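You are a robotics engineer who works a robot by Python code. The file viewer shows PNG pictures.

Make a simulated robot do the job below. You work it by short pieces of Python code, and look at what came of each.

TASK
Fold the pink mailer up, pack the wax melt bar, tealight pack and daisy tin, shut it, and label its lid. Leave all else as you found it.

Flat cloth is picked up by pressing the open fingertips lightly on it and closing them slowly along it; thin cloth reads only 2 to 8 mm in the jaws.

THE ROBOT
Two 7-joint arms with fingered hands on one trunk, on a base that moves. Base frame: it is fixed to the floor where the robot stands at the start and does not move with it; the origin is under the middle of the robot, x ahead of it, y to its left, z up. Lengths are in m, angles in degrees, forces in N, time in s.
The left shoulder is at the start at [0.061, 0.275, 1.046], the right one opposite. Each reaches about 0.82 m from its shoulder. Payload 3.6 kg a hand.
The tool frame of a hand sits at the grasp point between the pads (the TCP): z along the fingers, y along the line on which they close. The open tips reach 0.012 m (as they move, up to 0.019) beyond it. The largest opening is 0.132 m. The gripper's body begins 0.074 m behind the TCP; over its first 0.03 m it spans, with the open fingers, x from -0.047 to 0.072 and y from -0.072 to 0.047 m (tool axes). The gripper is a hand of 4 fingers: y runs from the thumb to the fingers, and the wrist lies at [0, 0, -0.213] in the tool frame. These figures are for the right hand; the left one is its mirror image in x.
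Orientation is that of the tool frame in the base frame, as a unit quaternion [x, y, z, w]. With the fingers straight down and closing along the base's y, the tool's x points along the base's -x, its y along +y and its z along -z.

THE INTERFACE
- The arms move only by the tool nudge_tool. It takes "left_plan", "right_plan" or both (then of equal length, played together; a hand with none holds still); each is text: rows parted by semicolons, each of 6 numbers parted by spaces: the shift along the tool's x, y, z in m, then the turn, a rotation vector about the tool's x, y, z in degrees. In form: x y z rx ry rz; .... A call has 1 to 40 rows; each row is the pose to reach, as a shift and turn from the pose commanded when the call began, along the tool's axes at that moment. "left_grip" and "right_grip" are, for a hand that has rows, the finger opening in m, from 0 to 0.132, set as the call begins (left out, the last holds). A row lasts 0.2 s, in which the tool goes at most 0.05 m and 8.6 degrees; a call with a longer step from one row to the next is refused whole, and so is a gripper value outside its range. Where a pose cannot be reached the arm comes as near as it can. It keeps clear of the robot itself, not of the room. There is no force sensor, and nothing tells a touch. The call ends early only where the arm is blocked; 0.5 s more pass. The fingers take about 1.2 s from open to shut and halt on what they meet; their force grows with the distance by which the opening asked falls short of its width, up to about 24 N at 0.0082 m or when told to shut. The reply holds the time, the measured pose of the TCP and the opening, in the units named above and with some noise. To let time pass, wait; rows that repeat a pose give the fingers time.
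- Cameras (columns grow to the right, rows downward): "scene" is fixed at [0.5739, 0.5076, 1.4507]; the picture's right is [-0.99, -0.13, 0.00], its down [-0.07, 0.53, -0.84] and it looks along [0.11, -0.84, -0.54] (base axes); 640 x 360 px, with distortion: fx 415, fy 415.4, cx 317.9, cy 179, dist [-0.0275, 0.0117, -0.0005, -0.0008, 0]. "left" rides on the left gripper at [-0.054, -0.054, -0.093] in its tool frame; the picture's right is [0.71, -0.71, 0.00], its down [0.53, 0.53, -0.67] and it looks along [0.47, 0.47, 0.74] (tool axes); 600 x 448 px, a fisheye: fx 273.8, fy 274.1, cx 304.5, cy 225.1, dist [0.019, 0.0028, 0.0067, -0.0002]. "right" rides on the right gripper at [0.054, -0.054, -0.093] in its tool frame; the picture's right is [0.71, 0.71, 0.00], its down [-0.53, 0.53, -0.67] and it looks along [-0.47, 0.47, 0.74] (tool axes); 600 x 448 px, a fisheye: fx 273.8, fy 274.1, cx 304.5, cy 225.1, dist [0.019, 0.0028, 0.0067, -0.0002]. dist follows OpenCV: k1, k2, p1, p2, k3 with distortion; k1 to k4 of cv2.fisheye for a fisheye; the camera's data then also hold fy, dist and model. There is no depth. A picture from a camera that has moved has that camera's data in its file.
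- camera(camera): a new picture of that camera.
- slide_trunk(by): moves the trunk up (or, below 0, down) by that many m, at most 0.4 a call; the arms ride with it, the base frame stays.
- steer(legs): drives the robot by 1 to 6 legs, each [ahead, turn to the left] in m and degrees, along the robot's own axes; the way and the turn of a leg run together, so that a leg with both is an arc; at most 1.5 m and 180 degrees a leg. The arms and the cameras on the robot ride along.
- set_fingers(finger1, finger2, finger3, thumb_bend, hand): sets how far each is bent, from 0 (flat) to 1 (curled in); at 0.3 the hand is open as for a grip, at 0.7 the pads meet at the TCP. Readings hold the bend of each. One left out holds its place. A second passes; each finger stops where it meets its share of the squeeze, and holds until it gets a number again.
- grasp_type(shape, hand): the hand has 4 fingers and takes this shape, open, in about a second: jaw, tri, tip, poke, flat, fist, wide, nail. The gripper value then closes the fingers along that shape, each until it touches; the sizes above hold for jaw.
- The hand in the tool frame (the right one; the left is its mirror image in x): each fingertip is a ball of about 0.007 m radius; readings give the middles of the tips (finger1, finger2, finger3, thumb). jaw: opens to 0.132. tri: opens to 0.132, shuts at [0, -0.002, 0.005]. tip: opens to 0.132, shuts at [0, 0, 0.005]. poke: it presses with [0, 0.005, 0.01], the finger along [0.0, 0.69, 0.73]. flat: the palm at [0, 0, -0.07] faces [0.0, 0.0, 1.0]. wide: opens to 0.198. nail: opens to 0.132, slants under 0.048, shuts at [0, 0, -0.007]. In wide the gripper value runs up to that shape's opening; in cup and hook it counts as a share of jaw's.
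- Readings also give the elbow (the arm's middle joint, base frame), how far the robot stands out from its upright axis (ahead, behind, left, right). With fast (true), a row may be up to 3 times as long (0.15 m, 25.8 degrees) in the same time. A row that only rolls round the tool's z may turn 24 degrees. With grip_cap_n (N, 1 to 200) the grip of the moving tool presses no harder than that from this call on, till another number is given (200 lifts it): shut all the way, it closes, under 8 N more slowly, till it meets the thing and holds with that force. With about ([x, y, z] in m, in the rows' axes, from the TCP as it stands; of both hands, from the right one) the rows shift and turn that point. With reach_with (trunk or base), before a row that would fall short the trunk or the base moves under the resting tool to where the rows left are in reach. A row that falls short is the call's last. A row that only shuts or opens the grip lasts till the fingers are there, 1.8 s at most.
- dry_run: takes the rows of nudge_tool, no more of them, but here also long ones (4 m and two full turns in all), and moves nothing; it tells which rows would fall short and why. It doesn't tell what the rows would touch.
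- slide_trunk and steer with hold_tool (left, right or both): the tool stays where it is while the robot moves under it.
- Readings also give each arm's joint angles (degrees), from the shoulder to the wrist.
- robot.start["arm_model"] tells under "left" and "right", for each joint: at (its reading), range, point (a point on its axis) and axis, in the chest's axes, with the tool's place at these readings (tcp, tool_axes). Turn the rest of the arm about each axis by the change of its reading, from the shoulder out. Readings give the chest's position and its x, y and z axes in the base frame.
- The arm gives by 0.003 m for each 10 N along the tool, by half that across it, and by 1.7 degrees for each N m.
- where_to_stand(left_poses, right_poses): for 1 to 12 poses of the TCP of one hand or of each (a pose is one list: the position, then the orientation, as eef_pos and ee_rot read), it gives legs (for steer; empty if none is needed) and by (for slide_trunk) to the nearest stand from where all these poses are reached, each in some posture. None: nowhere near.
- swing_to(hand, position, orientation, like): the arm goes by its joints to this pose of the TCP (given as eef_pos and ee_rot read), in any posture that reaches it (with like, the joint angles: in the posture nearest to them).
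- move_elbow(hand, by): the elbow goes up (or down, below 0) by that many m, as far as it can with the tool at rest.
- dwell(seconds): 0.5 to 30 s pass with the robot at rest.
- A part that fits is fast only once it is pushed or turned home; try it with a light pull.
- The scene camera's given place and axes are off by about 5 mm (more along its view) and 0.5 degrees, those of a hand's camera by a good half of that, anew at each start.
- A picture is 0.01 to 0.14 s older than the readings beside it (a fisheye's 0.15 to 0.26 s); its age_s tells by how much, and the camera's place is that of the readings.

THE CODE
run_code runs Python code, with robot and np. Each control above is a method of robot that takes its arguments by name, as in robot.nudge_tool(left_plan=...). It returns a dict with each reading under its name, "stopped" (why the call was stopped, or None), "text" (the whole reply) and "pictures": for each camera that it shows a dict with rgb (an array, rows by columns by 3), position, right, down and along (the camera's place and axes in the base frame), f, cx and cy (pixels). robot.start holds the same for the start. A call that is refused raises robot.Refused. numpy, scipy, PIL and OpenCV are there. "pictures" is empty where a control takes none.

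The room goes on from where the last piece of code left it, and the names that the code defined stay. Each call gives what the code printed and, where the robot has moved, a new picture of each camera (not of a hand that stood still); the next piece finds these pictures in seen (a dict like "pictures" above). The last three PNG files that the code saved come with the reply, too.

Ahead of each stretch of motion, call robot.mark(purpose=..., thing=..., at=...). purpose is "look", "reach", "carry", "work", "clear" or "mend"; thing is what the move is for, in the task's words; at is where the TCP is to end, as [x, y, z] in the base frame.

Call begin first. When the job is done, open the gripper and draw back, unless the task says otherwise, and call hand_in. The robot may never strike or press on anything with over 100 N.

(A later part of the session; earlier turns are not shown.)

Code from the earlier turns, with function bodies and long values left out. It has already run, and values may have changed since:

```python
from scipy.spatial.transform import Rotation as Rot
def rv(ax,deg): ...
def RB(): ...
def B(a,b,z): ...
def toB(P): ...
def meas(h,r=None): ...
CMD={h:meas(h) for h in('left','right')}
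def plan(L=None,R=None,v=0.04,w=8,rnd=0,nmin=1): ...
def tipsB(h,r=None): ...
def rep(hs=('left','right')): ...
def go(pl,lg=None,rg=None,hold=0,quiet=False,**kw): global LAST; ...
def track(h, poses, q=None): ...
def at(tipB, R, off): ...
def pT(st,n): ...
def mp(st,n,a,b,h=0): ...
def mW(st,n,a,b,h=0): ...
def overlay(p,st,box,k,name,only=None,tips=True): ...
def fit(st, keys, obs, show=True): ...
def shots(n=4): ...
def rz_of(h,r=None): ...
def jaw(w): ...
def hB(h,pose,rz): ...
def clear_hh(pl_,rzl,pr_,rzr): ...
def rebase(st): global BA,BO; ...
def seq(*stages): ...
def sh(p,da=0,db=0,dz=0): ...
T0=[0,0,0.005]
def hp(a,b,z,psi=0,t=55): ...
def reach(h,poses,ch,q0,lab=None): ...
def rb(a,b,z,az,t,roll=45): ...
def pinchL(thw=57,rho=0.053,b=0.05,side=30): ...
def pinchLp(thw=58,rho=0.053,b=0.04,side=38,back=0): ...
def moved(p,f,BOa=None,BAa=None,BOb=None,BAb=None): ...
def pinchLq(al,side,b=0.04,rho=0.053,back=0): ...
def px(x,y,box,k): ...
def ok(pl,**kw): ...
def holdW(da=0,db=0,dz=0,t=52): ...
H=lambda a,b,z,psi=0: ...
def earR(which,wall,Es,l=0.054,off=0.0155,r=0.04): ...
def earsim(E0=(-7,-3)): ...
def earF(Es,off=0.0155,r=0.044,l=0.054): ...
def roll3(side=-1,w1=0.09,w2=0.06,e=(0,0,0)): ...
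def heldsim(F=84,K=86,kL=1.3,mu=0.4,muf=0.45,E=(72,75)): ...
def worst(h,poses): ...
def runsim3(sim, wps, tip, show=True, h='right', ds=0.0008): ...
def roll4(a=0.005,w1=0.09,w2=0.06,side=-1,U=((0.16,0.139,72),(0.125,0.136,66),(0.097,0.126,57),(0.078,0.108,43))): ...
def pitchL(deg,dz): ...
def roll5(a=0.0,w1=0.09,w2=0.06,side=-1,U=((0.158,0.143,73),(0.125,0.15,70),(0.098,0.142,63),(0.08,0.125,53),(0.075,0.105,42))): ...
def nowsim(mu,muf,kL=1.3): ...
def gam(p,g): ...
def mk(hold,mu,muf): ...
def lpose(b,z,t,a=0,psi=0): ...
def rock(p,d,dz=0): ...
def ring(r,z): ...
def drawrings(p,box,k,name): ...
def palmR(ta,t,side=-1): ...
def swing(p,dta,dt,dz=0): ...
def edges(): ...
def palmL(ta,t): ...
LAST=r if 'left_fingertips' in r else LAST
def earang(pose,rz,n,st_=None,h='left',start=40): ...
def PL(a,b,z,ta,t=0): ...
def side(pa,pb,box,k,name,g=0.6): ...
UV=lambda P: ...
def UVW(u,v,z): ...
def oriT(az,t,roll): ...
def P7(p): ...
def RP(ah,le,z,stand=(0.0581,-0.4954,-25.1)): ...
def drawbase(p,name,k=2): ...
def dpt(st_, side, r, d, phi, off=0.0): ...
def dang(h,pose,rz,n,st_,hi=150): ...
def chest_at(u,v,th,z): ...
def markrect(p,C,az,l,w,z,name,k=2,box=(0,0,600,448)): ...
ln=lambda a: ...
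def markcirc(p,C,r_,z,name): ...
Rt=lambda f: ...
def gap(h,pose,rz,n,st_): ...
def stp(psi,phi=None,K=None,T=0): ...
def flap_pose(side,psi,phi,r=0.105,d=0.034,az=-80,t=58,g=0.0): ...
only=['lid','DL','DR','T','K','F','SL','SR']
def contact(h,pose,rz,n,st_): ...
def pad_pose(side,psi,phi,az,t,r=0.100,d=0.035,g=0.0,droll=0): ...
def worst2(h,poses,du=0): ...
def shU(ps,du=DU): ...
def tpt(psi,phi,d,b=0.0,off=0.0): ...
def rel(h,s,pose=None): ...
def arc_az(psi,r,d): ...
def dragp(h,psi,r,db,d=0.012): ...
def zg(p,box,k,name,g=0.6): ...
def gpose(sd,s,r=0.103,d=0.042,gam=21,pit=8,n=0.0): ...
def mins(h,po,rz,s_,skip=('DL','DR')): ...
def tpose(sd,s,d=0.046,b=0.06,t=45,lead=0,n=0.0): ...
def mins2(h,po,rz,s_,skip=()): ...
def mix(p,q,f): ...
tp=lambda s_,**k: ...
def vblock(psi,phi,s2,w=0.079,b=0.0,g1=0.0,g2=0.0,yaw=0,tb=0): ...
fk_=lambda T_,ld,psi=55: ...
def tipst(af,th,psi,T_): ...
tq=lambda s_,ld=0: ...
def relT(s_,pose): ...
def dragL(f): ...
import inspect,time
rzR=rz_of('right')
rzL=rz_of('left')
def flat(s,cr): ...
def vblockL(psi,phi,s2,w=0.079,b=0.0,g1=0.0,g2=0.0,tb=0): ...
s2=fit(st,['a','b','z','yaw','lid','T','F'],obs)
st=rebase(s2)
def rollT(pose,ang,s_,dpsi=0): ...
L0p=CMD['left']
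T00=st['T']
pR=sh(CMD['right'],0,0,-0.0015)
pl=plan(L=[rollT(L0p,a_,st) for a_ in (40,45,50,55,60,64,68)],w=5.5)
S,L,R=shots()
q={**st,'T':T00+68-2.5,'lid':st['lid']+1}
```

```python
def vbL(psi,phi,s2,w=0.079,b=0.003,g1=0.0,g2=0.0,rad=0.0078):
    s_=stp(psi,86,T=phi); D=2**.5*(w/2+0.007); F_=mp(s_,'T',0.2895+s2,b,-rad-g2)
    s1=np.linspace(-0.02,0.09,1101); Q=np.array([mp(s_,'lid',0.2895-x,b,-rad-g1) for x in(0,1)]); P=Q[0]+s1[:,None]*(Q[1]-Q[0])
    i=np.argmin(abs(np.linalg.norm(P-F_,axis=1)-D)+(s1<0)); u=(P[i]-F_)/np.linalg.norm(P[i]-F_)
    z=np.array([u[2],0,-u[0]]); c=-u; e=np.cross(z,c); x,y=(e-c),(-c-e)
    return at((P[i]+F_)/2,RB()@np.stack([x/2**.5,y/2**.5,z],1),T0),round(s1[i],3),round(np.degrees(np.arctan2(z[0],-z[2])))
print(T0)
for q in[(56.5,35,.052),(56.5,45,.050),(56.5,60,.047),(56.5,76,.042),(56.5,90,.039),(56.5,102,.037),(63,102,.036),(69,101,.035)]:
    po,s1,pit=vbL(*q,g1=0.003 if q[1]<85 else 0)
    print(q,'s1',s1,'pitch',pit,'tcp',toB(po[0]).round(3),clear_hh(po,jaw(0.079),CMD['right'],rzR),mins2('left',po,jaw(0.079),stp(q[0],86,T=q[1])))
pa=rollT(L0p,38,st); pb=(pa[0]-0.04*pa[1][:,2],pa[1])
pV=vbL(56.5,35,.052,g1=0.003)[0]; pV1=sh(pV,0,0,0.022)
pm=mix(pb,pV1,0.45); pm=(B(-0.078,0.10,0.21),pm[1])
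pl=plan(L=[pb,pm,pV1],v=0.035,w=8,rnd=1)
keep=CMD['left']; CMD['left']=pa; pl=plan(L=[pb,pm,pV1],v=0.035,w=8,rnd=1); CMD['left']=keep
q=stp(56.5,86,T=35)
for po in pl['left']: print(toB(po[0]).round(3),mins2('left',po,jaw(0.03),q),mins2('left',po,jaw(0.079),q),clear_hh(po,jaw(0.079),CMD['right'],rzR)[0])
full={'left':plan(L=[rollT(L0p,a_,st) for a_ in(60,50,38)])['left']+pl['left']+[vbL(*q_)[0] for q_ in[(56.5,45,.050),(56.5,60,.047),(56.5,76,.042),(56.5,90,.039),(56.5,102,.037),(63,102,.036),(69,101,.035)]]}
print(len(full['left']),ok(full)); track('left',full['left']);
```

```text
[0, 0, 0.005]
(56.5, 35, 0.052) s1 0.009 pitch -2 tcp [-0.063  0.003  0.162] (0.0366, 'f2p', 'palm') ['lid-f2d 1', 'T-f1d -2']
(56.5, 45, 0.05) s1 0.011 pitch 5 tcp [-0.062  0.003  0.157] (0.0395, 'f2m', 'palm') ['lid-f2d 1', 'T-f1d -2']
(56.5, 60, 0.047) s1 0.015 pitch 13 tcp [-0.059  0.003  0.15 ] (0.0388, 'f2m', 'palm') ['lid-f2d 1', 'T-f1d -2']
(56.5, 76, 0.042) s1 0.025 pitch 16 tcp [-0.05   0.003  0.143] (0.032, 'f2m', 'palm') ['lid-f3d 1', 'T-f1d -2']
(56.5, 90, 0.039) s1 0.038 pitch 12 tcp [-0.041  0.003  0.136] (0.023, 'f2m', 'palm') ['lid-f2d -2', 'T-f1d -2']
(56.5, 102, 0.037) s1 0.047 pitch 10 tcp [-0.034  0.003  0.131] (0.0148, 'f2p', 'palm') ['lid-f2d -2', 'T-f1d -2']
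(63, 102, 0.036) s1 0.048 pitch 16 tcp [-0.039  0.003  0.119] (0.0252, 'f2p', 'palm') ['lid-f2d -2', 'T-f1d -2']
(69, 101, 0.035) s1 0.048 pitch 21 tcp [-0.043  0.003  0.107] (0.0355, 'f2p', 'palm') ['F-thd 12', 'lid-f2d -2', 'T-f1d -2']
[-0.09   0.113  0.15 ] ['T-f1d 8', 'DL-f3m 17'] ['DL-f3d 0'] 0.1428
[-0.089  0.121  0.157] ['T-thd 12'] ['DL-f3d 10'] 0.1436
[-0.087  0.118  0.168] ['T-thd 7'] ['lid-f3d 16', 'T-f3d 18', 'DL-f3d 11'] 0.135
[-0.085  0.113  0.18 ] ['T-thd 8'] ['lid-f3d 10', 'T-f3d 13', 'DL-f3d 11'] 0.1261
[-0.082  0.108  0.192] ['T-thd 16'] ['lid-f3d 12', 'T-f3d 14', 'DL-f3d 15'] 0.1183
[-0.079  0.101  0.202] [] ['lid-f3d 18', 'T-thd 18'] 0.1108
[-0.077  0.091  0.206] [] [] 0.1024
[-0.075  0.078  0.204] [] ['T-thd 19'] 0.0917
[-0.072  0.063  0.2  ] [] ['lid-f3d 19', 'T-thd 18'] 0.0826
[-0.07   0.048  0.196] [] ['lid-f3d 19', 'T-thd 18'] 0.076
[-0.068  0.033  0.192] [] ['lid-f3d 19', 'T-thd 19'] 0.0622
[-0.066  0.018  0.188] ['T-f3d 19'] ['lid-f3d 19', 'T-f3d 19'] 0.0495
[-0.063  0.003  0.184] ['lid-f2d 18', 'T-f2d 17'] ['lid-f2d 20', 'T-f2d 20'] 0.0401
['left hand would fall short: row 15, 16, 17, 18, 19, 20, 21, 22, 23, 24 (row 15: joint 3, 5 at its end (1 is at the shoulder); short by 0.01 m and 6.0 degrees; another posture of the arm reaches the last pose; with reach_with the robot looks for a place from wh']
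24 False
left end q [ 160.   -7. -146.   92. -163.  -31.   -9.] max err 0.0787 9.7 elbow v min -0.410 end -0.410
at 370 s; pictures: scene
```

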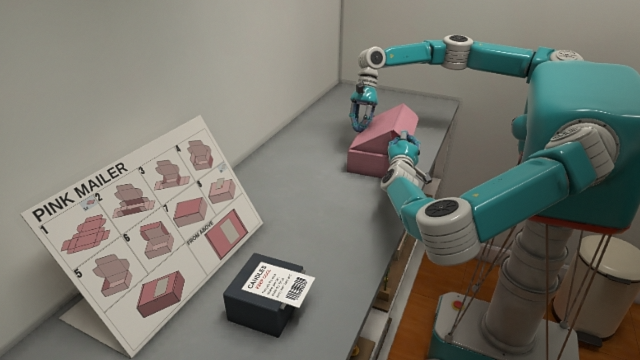

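```python
print([(j['range']) for j in robot.start['arm_model']['left']['joints']] if 'joints' in robot.start['arm_model']['left'] else robot.start['arm_model']['left'])
def rollz(p,a): return (p[0],p[1]@rv([0,0,1],a))
SEQ=[(56.5,45,.050),(56.5,60,.047),(56.5,76,.042),(56.5,90,.039),(56.5,102,.037),(63,102,.036),(69,101,.035)]
for ro in(90,-90,180):
    pV1r=rollz(pV1,ro); pm=mix(pb,pV1r,0.45); pm=(B(-0.078,0.11,0.22),pm[1])
    keep=CMD['left']; CMD['left']=pa; pl=plan(L=[pb,pm,pV1r],v=0.035,w=8,rnd=1); CMD['left']=keep
    full={'left':plan(L=[rollT(L0p,a_,st) for a_ in(60,50,38)])['left']+pl['left']+[rollz(vbL(*q_)[0],ro) for q_ in SEQ]}
    print(ro,'cam',toB(pV1r[0]+pV1r[1]@[-0.054,-0.054,-0.093]).round(3),len(full['left']),ok(full)); track('left',full['left']);
print(LAST['left_chest'] if 'left_chest' in LAST else [k for k in LAST])
```

```text
{'at': [109.96, 21.82, -56.33, 91.49, -73.97, 106.16, 7.45], 'range': [[-66.0, 170.0], [-23.0, 147.0], [-147.0, 147.0], [2.0, 144.0], [-164.0, 164.0], [-115.0, 115.0], [-172.0, 172.0]], 'point': [[0.019, 0.2146, 0.0014], [0.0379, 0.2747, 0.0272], [0.1256, 0.2725, 0.0599], [0.3264, 0.2396, 0.1443], [0.3398, 0.1504, 0.1792], [0.3103, -0.0361, 0.2311], [0.3156, -0.0361, 0.1764]], 'axis': [[0.0002, -0.9554, -0.2955], [-0.3421, -0.2777, 0.8977], [-0.9366, 0.0234, -0.3497], [0.3269, -0.3013, -0.8958], [0.1506, 0.9523, -0.2653], [0.987, -0.1295, 0.0955], [-0.0963, 0.0003, 0.9954]], 'slides': [False, False, False, False, False, False, False], 'tcp': [0.3308, -0.0361, 0.0192], 'tool_axes': [[-0.9954, -0.0002, -0.0963], [-0.0002, 1.0, -0.0003], [0.0963, -0.0003, -0.9954]]}
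['left hand would fall short: row 19, 20, 21, 22, 23, 24, 25, 26, 27, 28 (row 19: joint 3, 5 at its end (1 is at the shoulder); short by 0.013 m and 9.0 degrees; another posture of the arm reaches the last pose; with reach_with the robot looks for a place from w']
90 cam [-0.06   0.079  0.277] 28 False
left end q [ 160.   -7. -146.   92. -163.  -31.  -99.] max err 0.0787 9.7 elbow v min -0.410 end -0.410
-90 cam [-0.06  -0.073  0.277] 28 True
left end q [114.  25. -93.  93. -90.  74. -37.] max err 0.0 0.0 elbow v min -0.219 end -0.219
['left hand would fall short: row 24, 25, 26, 27, 28, 29, 30, 31, 32, 33, 34, 35 (row 24: joint 3, 5 at its end (1 is at the shoulder); short by 0.009 m and 9.0 degrees; another posture of the arm reaches the last pose; with reach_with the robot looks for a plac']
180 cam [0.016 0.003 0.274] 35 False
left end q [ 158.   -5. -146.   90. -163.  -33. -171.] max err 0.0725 24.3 elbow v min -0.400 end -0.400
['stopped', 'text', 'clock', 'left_eef_pos', 'left_ee_rot', 'left_gripper_width', 'left_shape', 'left_bend', 'left_fingertips', 'left_joint angles', 'left_elbow', 'right_eef_pos', 'right_ee_rot', 'right_gripper_width', 'right_shape', 'right_bend', 'right_fingertips', 'right_joint angles', 'right_elbow', "left joints allow a turn about the tool's z of", 'trunk travel left (down, up)', 'robot x, y, heading', 'stands out', 'chest position', 'chest axes', 'pictures']
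at 370 s; pictures: scene
```

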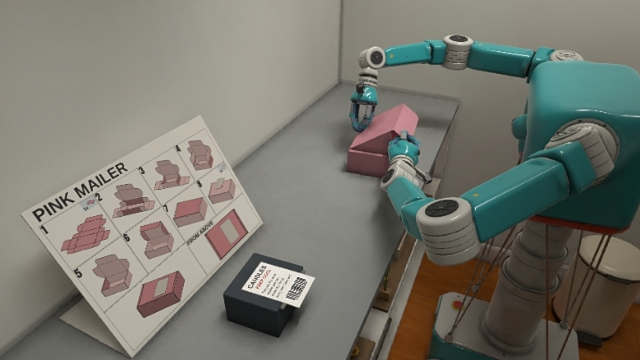

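```python
pVr=rollz(pV1,-90)
way=[]
for f,P in((0.0,None),(0.25,(-0.086,0.135,0.18)),(0.5,(-0.078,0.11,0.215)),(0.75,(-0.07,0.055,0.212)),(1,None)):
    m=mix(pb,pVr,f); m=rollz(m,90*f); way.append((m[0] if P is None else B(*P),m[1])); print((RB().T@m[1][:,2]).round(2))
keep=CMD['left']; CMD['left']=pa; pl=plan(L=way,v=0.035,w=8,rnd=1); CMD['left']=keep
q=stp(56.5,86,T=35)
for po in pl['left']: print(toB(po[0]).round(3),mins2('left',po,jaw(0.03),q),mins2('left',po,jaw(0.079),q),clear_hh(po,jaw(0.079),CMD['right'],rzR)[0])
full={'left':plan(L=[rollT(L0p,a_,st) for a_ in(60,50,38)])['left']+pl['left']+[vbL(*q_)[0] for q_ in SEQ]}
print(len(full['left']),ok(full)); o=track('left',full['left']); print(np.array([x[0] for x in o]).round())
```

```text
[ 0.11 -0.99  0.03]
[ 0.35 -0.88 -0.32]
[ 0.4  -0.63 -0.67]
[ 0.26 -0.31 -0.92]
[-0.04  0.   -1.  ]
[-0.09   0.115  0.149] ['T-f1d 8', 'DL-f3d 18'] ['DL-f3d 1'] 0.1444
[-0.09   0.128  0.156] ['T-thd 18'] ['DL-f3d 18'] 0.1503
[-0.089  0.132  0.166] ['T-thd 19'] [] 0.1488
[-0.087  0.132  0.176] [] [] 0.1457
[-0.084  0.129  0.187] [] [] 0.1392
[-0.082  0.122  0.198] [] [] 0.1305
[-0.079  0.113  0.207] [] [] 0.1214
[-0.077  0.101  0.213] [] [] 0.1106
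[-0.074  0.086  0.214] [] [] 0.0985
[-0.072  0.069  0.212] [] [] 0.0885
[-0.07   0.052  0.209] [] [] 0.0811
[-0.067  0.035  0.202] [] [] 0.0675
[-0.065  0.019  0.193] [] [] 0.0516
[-0.063  0.003  0.184] ['lid-f2d 18', 'T-f2d 17'] ['lid-f2d 20', 'T-f2d 20'] 0.0401
25 True
left end q [ 113.   25.  -91.   93.  -91.   75. -127.] max err 0.0 0.0 elbow v min -0.219 end -0.217
[[  59.   64.  -75.  117. -141.  -23. -134.]
 [  61.   66.  -77.  119. -135.  -22. -131.]
 [  64.   67.  -79.  120. -131.  -21. -126.]
 [  66.   68.  -81.  122. -127.  -21. -121.]
 [  68.   73.  -85.  123. -129.  -26. -119.]
 [  69.   78.  -83.  128. -125.  -18. -121.]
 [  66.   80.  -73.  133. -117.   -4. -126.]
 [  57.   78.  -54.  136. -117.   15. -124.]
 [  62.   77.  -52.  138. -116.   28. -120.]
 [  71.   74.  -54.  137. -111.   40. -119.]
 [  80.   70.  -55.  135. -107.   51. -118.]
 [  88.   65.  -58.  131. -102.   60. -118.]
 [  95.   59.  -62.  124.  -96.   67. -121.]
 [ 101.   52.  -65.  116.  -90.   73. -124.]
 [ 105.   46.  -69.  108.  -85.   78. -127.]
 [ 108.   39.  -72.   98.  -79.   82. -133.]
 [ 110.   32.  -74.   87.  -74.   87. -139.]
 [ 111.   24.  -77.   74.  -70.   93. -146.]
 [ 110.   25.  -80.   79.  -73.   88. -143.]
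 [ 112.   26.  -83.   86.  -79.   83. -137.]
 [ 112.   26.  -85.   86.  -81.   82. -137.]
 [ 112.   26.  -86.   85.  -82.   81. -138.]
 [ 111.   25.  -86.   82.  -81.   81. -140.]
 [ 112.   25.  -89.   88.  -86.   77. -134.]
 [ 113.   25.  -91.   93.  -91.   75. -127.]]
at 370 s; pictures: scene
```

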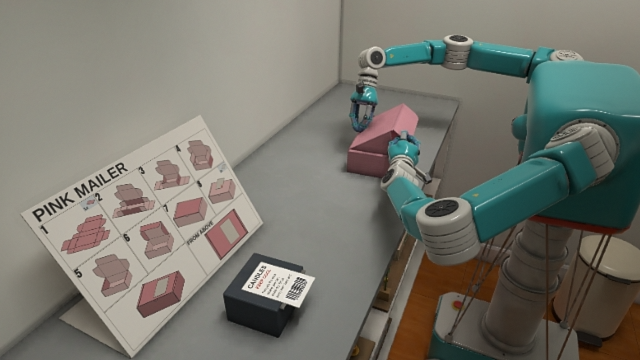

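```python
pl=plan(L=[rollT(L0p,a_,st) for a_ in(60,52,45,38)],w=7)
assert ok(pl)
robot.mark(purpose='clear',thing='pink mailer (tuck flap)',at=pb[0].tolist())
go(pl,quiet=True)
pl=seq(dict(L=[pa],hold=1),dict(L=[pb],v=0.014))
assert ok(pl)
go(pl,lg=0.028); rep(('right',))
S,L,R=shots()
q={**st,'T':35,'lid':st['lid']+1}
overlay(S,q,(320,60,460,190),7,'s.png',only=only)
overlay(L,q,(200,0,560,360),3,'l.png',only=['lid','T','F','DL','DR','OL'])
```

```text
t 373.4 stopped None
left B [-0.0933  0.1267  0.1482] err mm [-1.4 -0.4  1.4] deg 0.2 w 0.0277 jaw bend [0.61, 0.61, 0.62, 0.62] q [  63.   75.  -79.  124. -137.  -25. -112.] elbow v 0.071 z 1.047
   tips tool [[-0.0207, 0.0004, 0.0048], [0.0004, 0.0217, 0.0047], [0.0212, 0.0006, 0.0048], [-0.0003, -0.0215, 0.0056]]
   tips B [[-0.1087, 0.1206, 0.1615], [-0.0791, 0.1242, 0.1651], [-0.0758, 0.1235, 0.1357], [-0.1061, 0.1191, 0.1317]]
t 373.4 stopped None
right B [ 0.0722 -0.0071  0.0941] err mm [ 0.7 -1.   1.6] deg 0.3 w 0.0 jaw bend [0.71, 0.71, 0.7, 0.7] q [ 93.  28. -76.  54. -62.  70. -99.] elbow v -0.767 z 1.085
   tips tool [[0.0065, -0.0005, 0.0054], [0.0004, 0.0054, 0.0049], [-0.0063, -0.0002, 0.0061], [0.0002, -0.0037, 0.0058]]
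   tips B [[0.0767, -0.0003, 0.0919], [0.0762, -0.0079, 0.0881], [0.0675, -0.0076, 0.0867], [0.0699, -0.0018, 0.0905]]
at 373 s; pictures: scene, left, s.png, l.png
```

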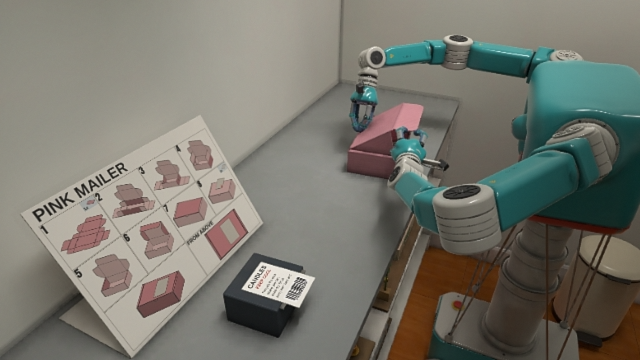

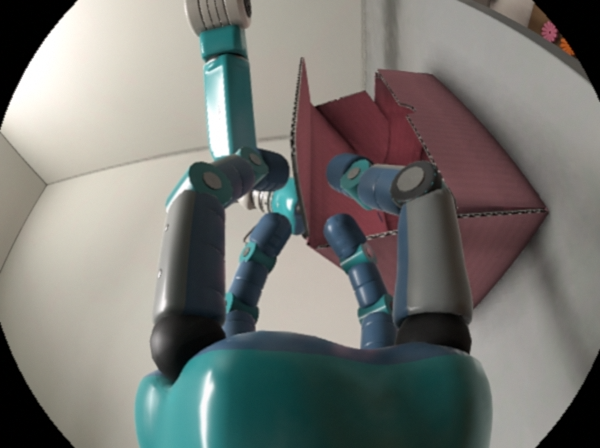

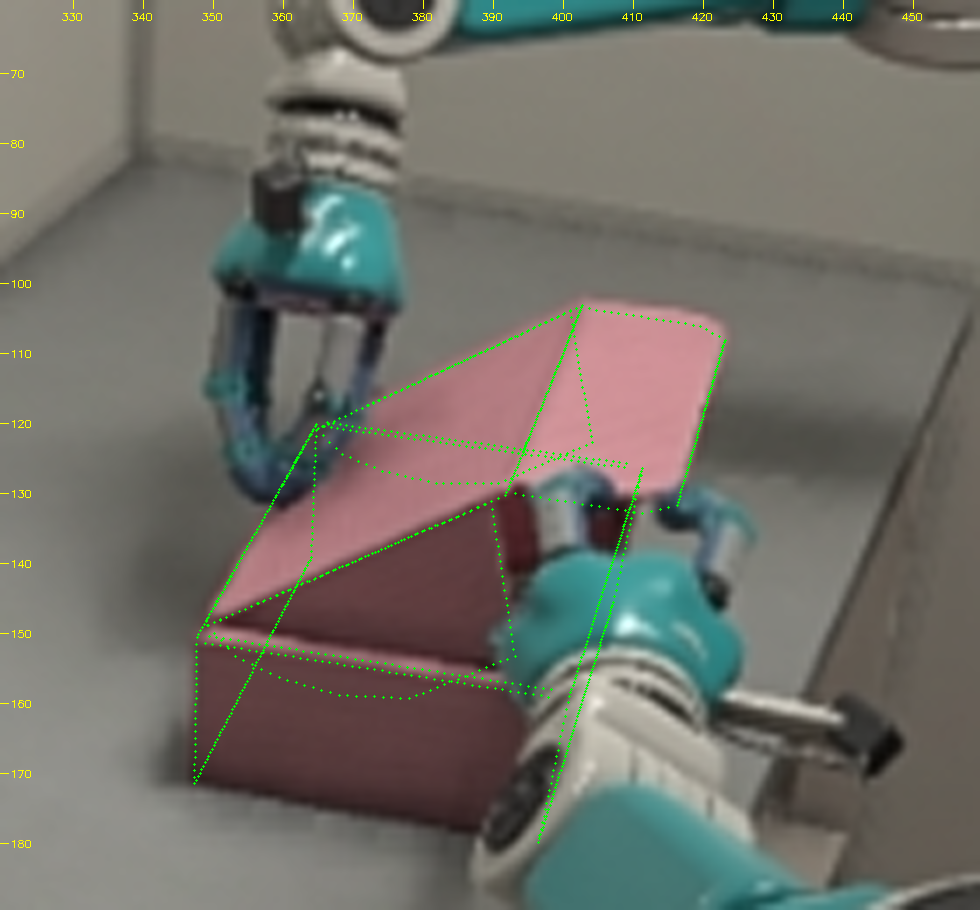

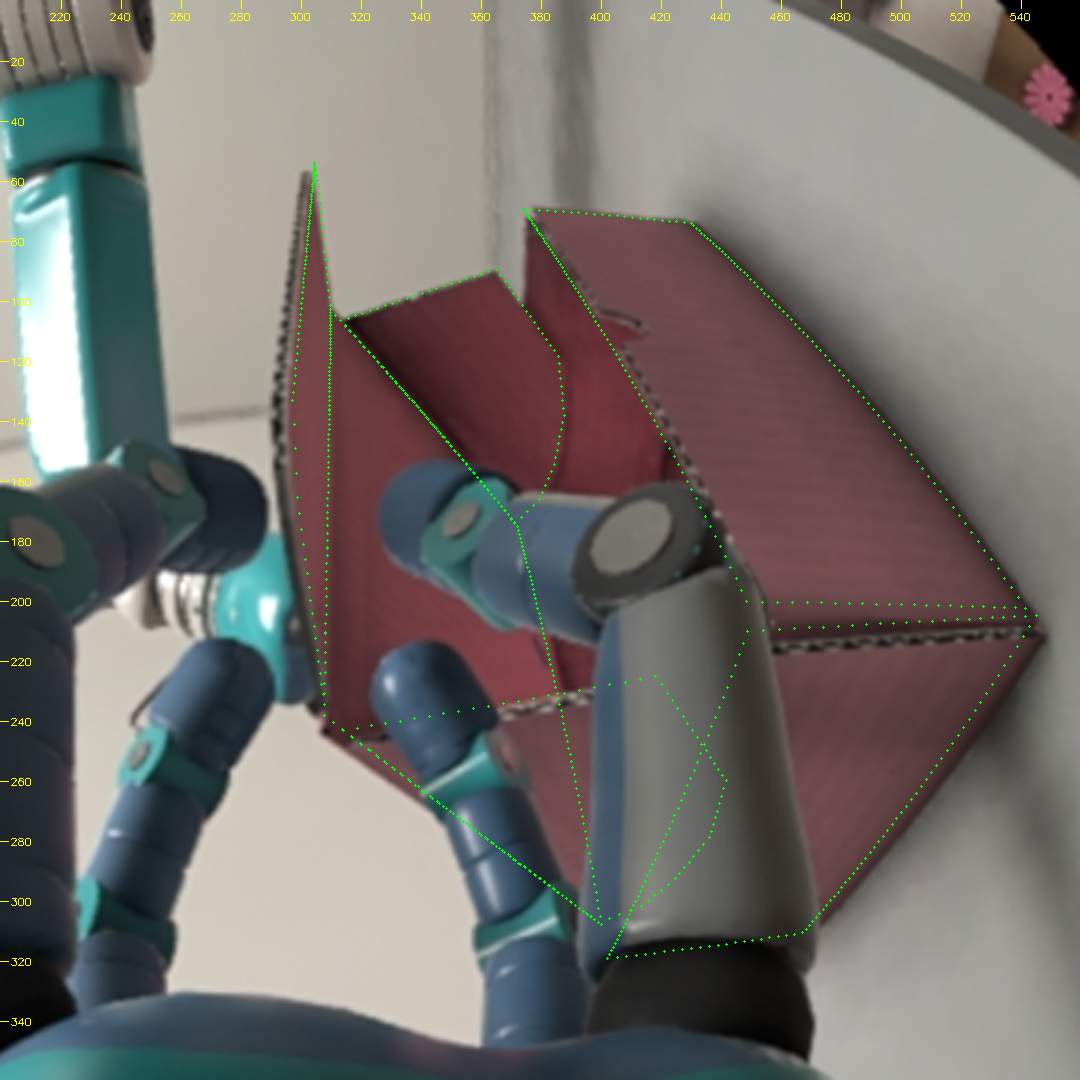

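```python
st={**st,'T':33,'lid':st['lid']+0.8}
PSI=st['lid']+st['K']-90; print(PSI)
tk=lambda phi,s2,psi=None,**k: vbL(psi or PSI,phi,s2,**k)[0]
pl=seq(dict(L=way[1:-1]+[sh(tk(33,.052,g1=0.004),0,0,0.018)],v=0.035,w=8,rnd=1),dict(L=[tk(33,.052,g1=0.004),tk(43,.050,g1=0.004),tk(53,.0475,g1=0.004)],v=0.006,w=3))
assert ok(pl); print(len(pl['left']))
robot.mark(purpose='work',thing='pink mailer (fold the tuck flap in)',at=pl['left'][-1][0].tolist())
go(pl,lg=0.079); rep(('right',))
S,L,R=shots()
q={**st,'T':51}
overlay(S,q,(320,60,460,190),7,'s.png',only=only)
overlay(L,q,(0,0,600,448),2,'l.png',only=['lid','T','F'])
overlay(R,q,(0,0,600,448),2,'r.png',only=['lid','T','K'])
```

```text
56.27255705227847
21
t 378.0 stopped None
left B [-0.0616  0.0011  0.1547] err mm [-2.  -1.9  0.1] deg 0.3 w 0.0793 jaw bend [0.45, 0.46, 0.46, 0.46] q [ 112.   26.  -80.   86.  -80.   86. -136.] elbow v -0.213 z 1.177
   tips tool [[-0.0484, -0.0001, 0.0053], [0.0003, 0.0457, 0.0067], [0.0466, 0.0, 0.0047], [-0.0003, -0.0462, 0.0065]]
   tips B [[-0.0945, -0.0332, 0.144], [-0.0284, -0.0309, 0.1535], [-0.0285, 0.0341, 0.1553], [-0.0931, 0.0334, 0.1428]]
t 378.0 stopped None
right B [ 0.0712 -0.0074  0.0931] err mm [-0.3 -1.3  0.6] deg 0.4 w 0.0 jaw bend [0.71, 0.71, 0.7, 0.7] q [ 93.  28. -76.  54. -62.  70. -99.] elbow v -0.770 z 1.082
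   tips tool [[0.0065, -0.0005, 0.0054], [0.0004, 0.0054, 0.0049], [-0.0063, -0.0002, 0.0061], [0.0002, -0.0037, 0.0058]]
   tips B [[0.0757, -0.0006, 0.0909], [0.0752, -0.0082, 0.0871], [0.0665, -0.0079, 0.0857], [0.0689, -0.002, 0.0895]]
at 378 s; pictures: scene, left, s.png, l.png, r.png
```

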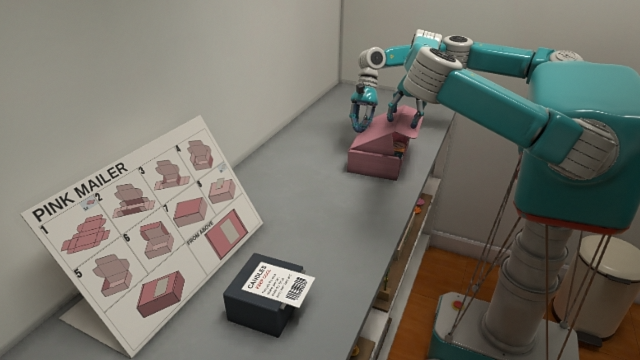

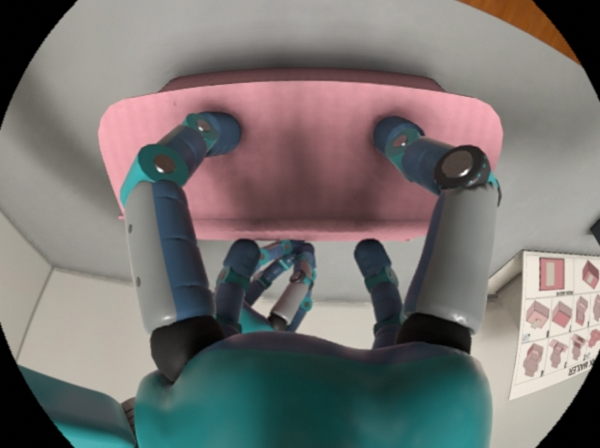

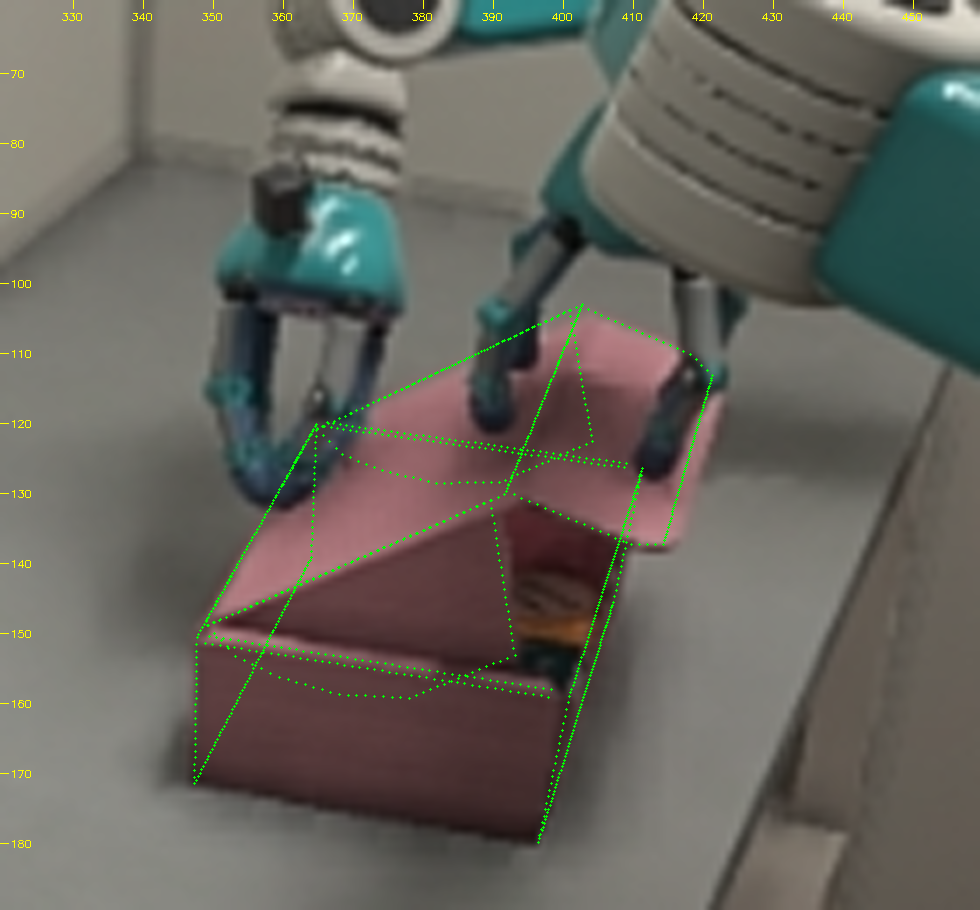

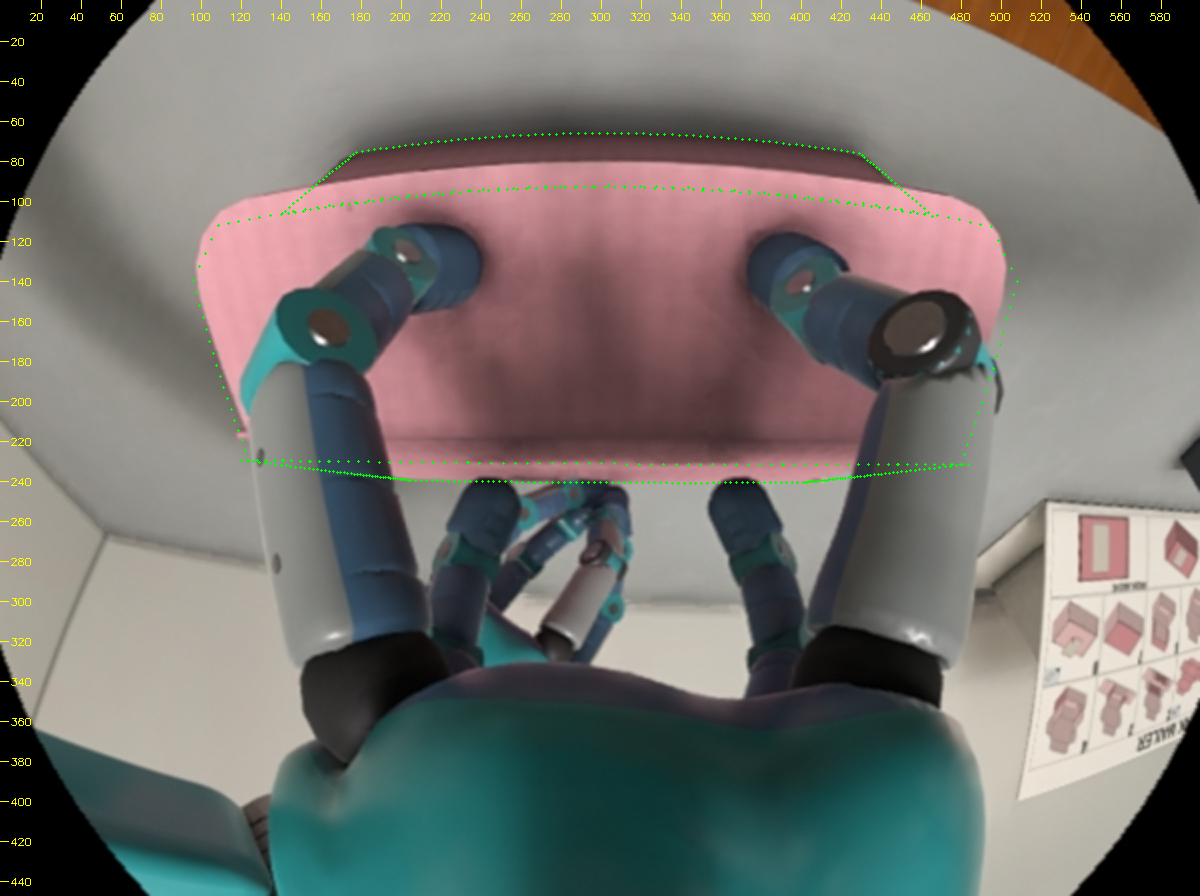

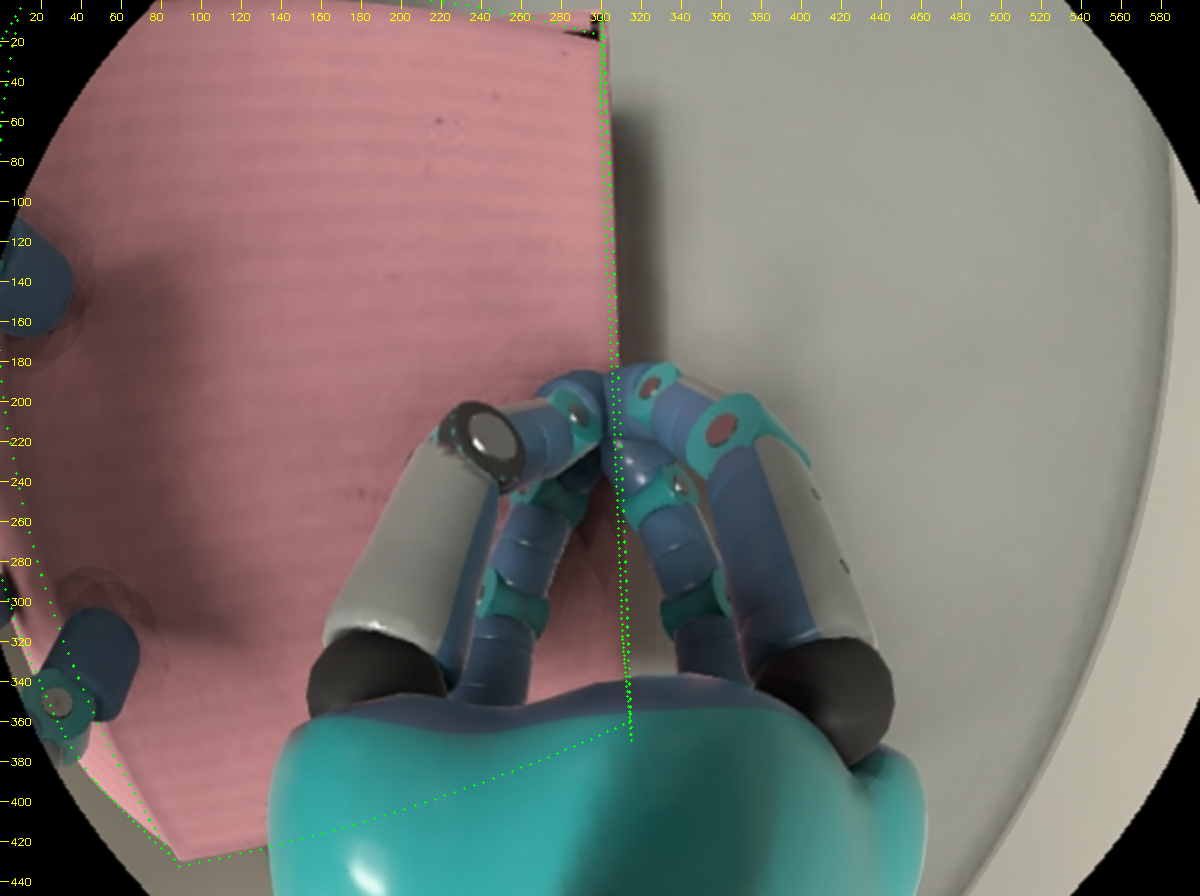

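```python
obs=[(L,'lid',(0.2895,-0.1),(0.2895,0.1),(300,219.5)),(L,'lid',0.2895,-0.104,(119,217)),(L,'T',(0.355,-0.088),(0.355,0.088),(300,80)),(L,'T',(0.355,-0.088),(0.355,0.088),(430,89.5)),(L,'T',(0.355,-0.088),(0.355,0.088),(170,90)),
(L,'F',(-0.0742,-0.1),(-0.0742,0.1),(300,67)),(R,'lid',0.2895,-0.104,(90,430)),(S,'lid',0.2895,0.104,(393,130.8)),(S,'lid',0.2895,-0.104,(403.5,104.3)),(S,'T',0.352,0.095,(416,138)),(S,'OL',0.0755,0.1163,(346.3,171.3)),(S,'OL',-0.0755,0.1163,(396.4,180.2))]
q=fit({**st,'T':48},['a','b','lid','T'],obs); print('psi',q['lid']-1.5)
def tipsT(q,h='left',n='T'):
    R_,t=pT(q,n); return ((tipsB(h)-t)@R_-[0.2895,0,0]).round(4).tolist()
print(tipsT(q)); print(tipsT(q,n='lid')); print(gap('right',meas('right'),rzR,'lid',q))
```

```text
{'a': -0.0005, 'b': -0.0025, 'lid': 60.1, 'T': 45.0} res [0.7 2.4 0.3 0.2 0.2 1.3 2.4 0.8 0.3 1.3 0.7 0.6]
psi 58.63197711492203
[[0.0465, -0.0308, -0.0077], [-0.0201, -0.0285, -0.0012], [-0.0204, 0.0366, -0.003], [0.0454, 0.0358, -0.0061]]
[[0.0382, -0.0308, 0.0275], [-0.0133, -0.0285, -0.0151], [-0.0123, 0.0366, -0.0165], [0.0364, 0.0358, 0.0278]]
(np.float64(-0.0036964998238387184), 'f3d', array([ 0.15970308, -0.00559506, -0.0065535 ]))
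at 378 s; pictures: none, as the robot has not moved
```

```python
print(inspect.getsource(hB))
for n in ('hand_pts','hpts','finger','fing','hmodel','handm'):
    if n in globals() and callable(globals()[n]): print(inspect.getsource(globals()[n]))
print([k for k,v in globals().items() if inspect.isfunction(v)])
zg(L,(160,90,270,200),8,'a.png'); zg(L,(360,90,470,200),8,'b.png'); zg(S,(380,85,430,145),14,'c.png')
```

```text
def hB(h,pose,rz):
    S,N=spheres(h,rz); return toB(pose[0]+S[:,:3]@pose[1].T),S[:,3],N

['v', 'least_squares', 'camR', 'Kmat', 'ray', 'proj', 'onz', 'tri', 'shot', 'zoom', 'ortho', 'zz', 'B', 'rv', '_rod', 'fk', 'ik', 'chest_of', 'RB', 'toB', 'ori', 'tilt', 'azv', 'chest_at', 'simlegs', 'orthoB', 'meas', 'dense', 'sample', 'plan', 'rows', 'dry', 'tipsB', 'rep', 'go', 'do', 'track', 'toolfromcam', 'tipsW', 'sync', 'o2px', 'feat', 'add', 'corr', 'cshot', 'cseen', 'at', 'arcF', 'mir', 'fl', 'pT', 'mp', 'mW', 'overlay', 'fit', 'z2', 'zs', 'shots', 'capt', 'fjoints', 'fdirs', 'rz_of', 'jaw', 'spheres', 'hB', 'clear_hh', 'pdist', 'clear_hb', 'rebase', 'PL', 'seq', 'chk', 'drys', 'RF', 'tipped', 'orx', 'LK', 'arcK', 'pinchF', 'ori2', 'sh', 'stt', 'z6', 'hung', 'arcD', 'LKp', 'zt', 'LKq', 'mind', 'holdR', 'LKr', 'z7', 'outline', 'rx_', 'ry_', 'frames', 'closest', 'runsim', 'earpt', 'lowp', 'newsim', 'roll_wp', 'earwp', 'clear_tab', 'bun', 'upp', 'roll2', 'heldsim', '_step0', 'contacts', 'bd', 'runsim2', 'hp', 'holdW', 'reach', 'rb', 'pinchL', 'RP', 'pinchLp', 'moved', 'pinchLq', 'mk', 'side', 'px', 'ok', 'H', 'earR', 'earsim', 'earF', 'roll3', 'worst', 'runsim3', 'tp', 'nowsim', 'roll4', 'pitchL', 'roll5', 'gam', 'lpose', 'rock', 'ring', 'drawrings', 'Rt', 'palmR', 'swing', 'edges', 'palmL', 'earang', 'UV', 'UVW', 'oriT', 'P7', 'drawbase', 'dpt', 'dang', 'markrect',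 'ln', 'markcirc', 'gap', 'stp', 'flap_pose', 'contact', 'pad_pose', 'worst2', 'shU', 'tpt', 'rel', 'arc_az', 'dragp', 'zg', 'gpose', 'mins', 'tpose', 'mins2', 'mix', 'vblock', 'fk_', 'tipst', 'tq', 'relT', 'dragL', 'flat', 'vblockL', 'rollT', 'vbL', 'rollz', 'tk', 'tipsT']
at 378 s; pictures: a.png, b.png, c.png
```

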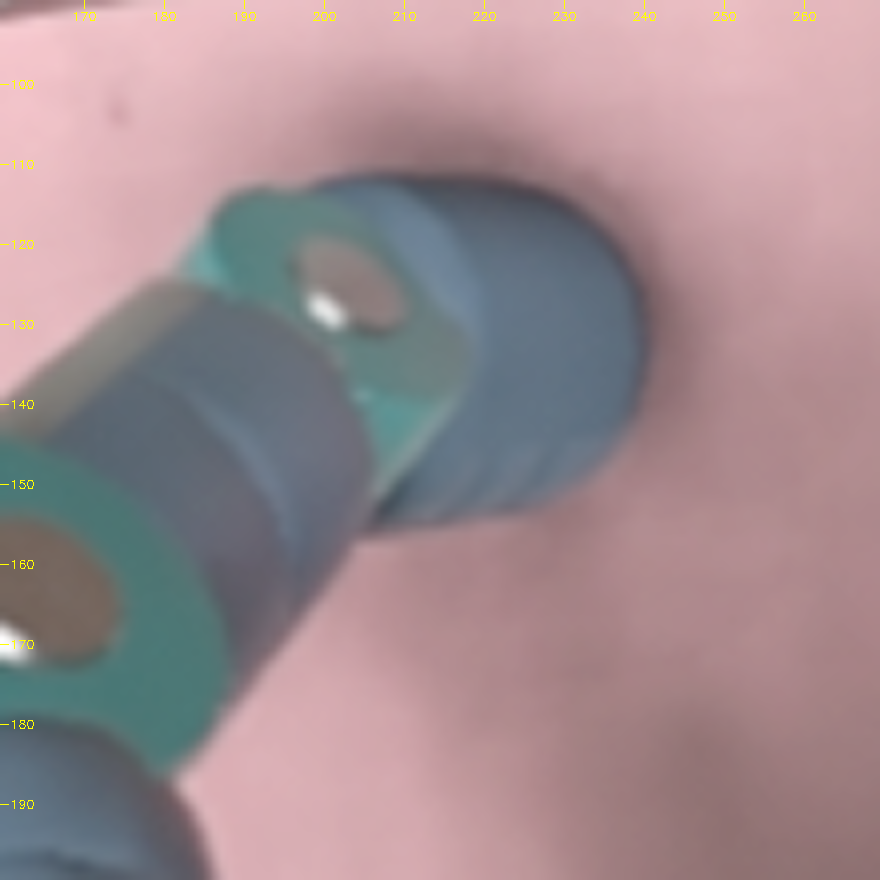

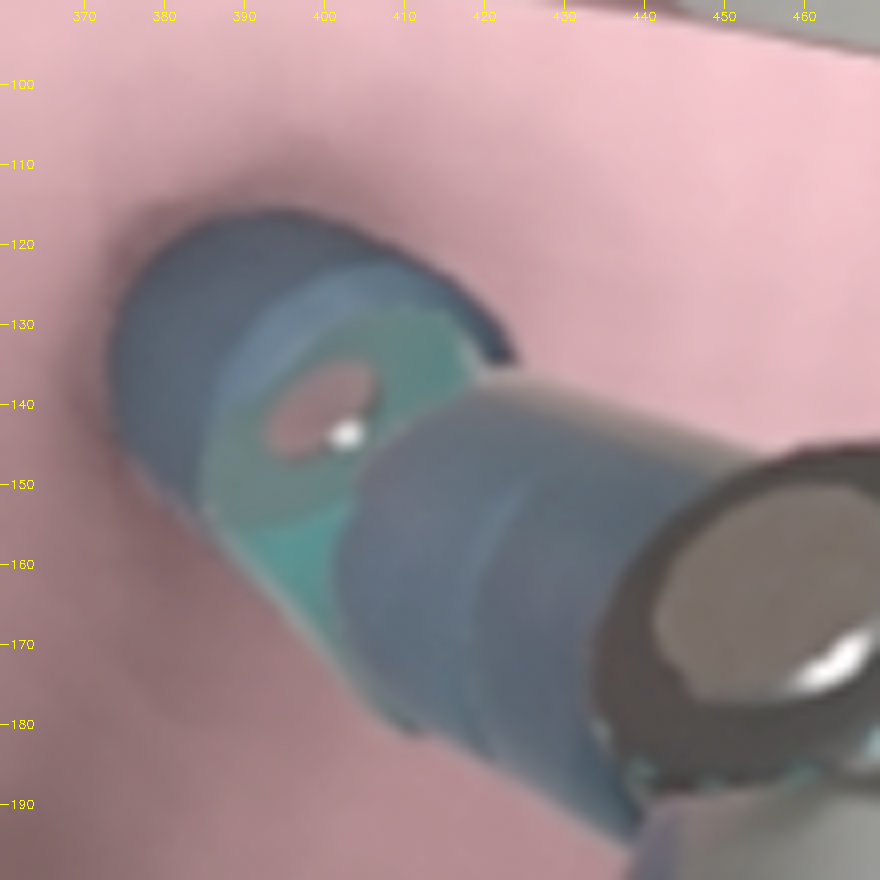

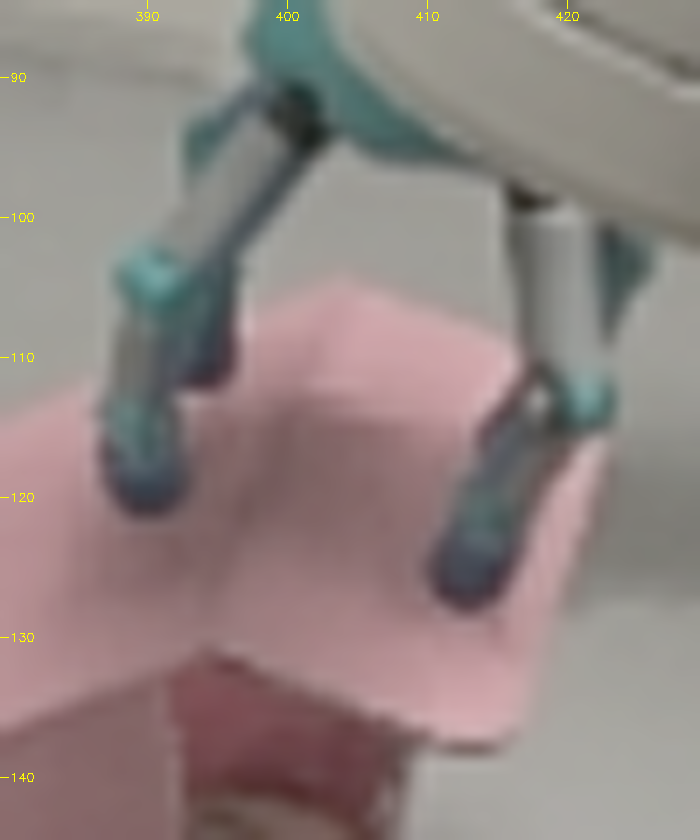

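```python
qc=dict(q)
FT=np.array([-0.0233,-0.0233,0.0058])   # middle of the two front tips, tool frame
def Fpt(psi,phi,s2,base=None,rad=0.007):
    s_={**(base or qc),'lid':psi+1.5,'T':phi}; return mp(s_,'T',0.2895+s2,0,-rad)
def pitchOf(p): z=RB().T@p[1][:,2]; return np.degrees(np.arctan2(z[0],-z[2]))
def step(p,d,dp):
    X=p[0]+p[1]@FT+RB()@np.array([d[0],0,d[2]]); Q=Rot.from_rotvec(-RB()[:,1]*np.radians(dp)).as_matrix(); Rm=Q@p[1]
    return (X-Rm@FT,Rm)
p0=CMD['left']; F0=Fpt(58.6,45,0.046); print(pitchOf(p0),F0,toB(p0[0]+p0[1]@FT))
ways=[step(p0,Fpt(58.6,53,0.044)-F0,0),step(p0,Fpt(58.6,61,0.0425)-F0,0)]
for w_,ph in zip(ways,(53,61)): print(toB(w_[0]).round(4),pitchOf(w_),mins2('left',w_,rz_of('left'),{**qc,'T':ph}),clear_hh(w_,rz_of('left'),CMD['right'],rzR))
```

```text
9.501336928355064 [-0.09387539 -0.00245187  0.14364118] [-0.09121814  0.003       0.14347471]
[-0.0568  0.003   0.149 ] 9.501336928355064 ['lid-f2d 3', 'T-thd -4'] (0.0375, 'f2m', 'palm')
[-0.0537  0.003   0.1437] 9.501336928355064 ['lid-f2d 0', 'T-thd -5'] (0.035, 'f2m', 'palm')
at 378 s; pictures: none, as the robot has not moved
```

```python
ways=[step(p0,Fpt(58.6,53,0.044)-F0,2),step(p0,Fpt(58.6,61,0.0425)-F0,4)]
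pl=plan(L=ways,v=0.004,w=3); assert ok(pl)
robot.mark(purpose='work',thing='pink mailer (fold the tuck flap in)',at=pl['left'][-1][0].tolist())
go(pl); rep(('right',))
S,L,R=shots()
q={**qc,'T':61}
overlay(S,q,(320,60,460,190),7,'s.png',only=only)
overlay(L,q,(0,0,600,448),2,'l.png',only=['lid','T','F'])
```

```text
t 379.1 stopped None
left B [-0.0541  0.0032  0.1458] err mm [ 0.5  0.2 -0.1] deg 0.3 w 0.0785 jaw bend [0.47, 0.46, 0.46, 0.46] q [ 112.   26.  -82.   89.  -84.   84. -134.] elbow v -0.207 z 1.179
   tips tool [[-0.0458, -0.0002, 0.0045], [0.0003, 0.0457, 0.0067], [0.0466, 0.0, 0.0047], [-0.0003, -0.0462, 0.0065]]
   tips B [[-0.0847, -0.0291, 0.1341], [-0.0209, -0.0289, 0.1468], [-0.021, 0.0362, 0.1487], [-0.0847, 0.0356, 0.1319]]
t 379.1 stopped None
right B [ 0.0712 -0.0072  0.0927] err mm [-0.3 -1.1  0.2] deg 0.4 w 0.0 jaw bend [0.71, 0.71, 0.7, 0.7] q [ 93.  28. -76.  54. -62.  70. -99.] elbow v -0.769 z 1.082
   tips tool [[0.0065, -0.0005, 0.0054], [0.0004, 0.0054, 0.0049], [-0.0063, -0.0002, 0.0061], [0.0002, -0.0037, 0.0058]]
   tips B [[0.0757, -0.0004, 0.0905], [0.0752, -0.008, 0.0867], [0.0665, -0.0077, 0.0853], [0.0689, -0.0018, 0.0891]]
at 379 s; pictures: scene, left, s.png, l.png
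```

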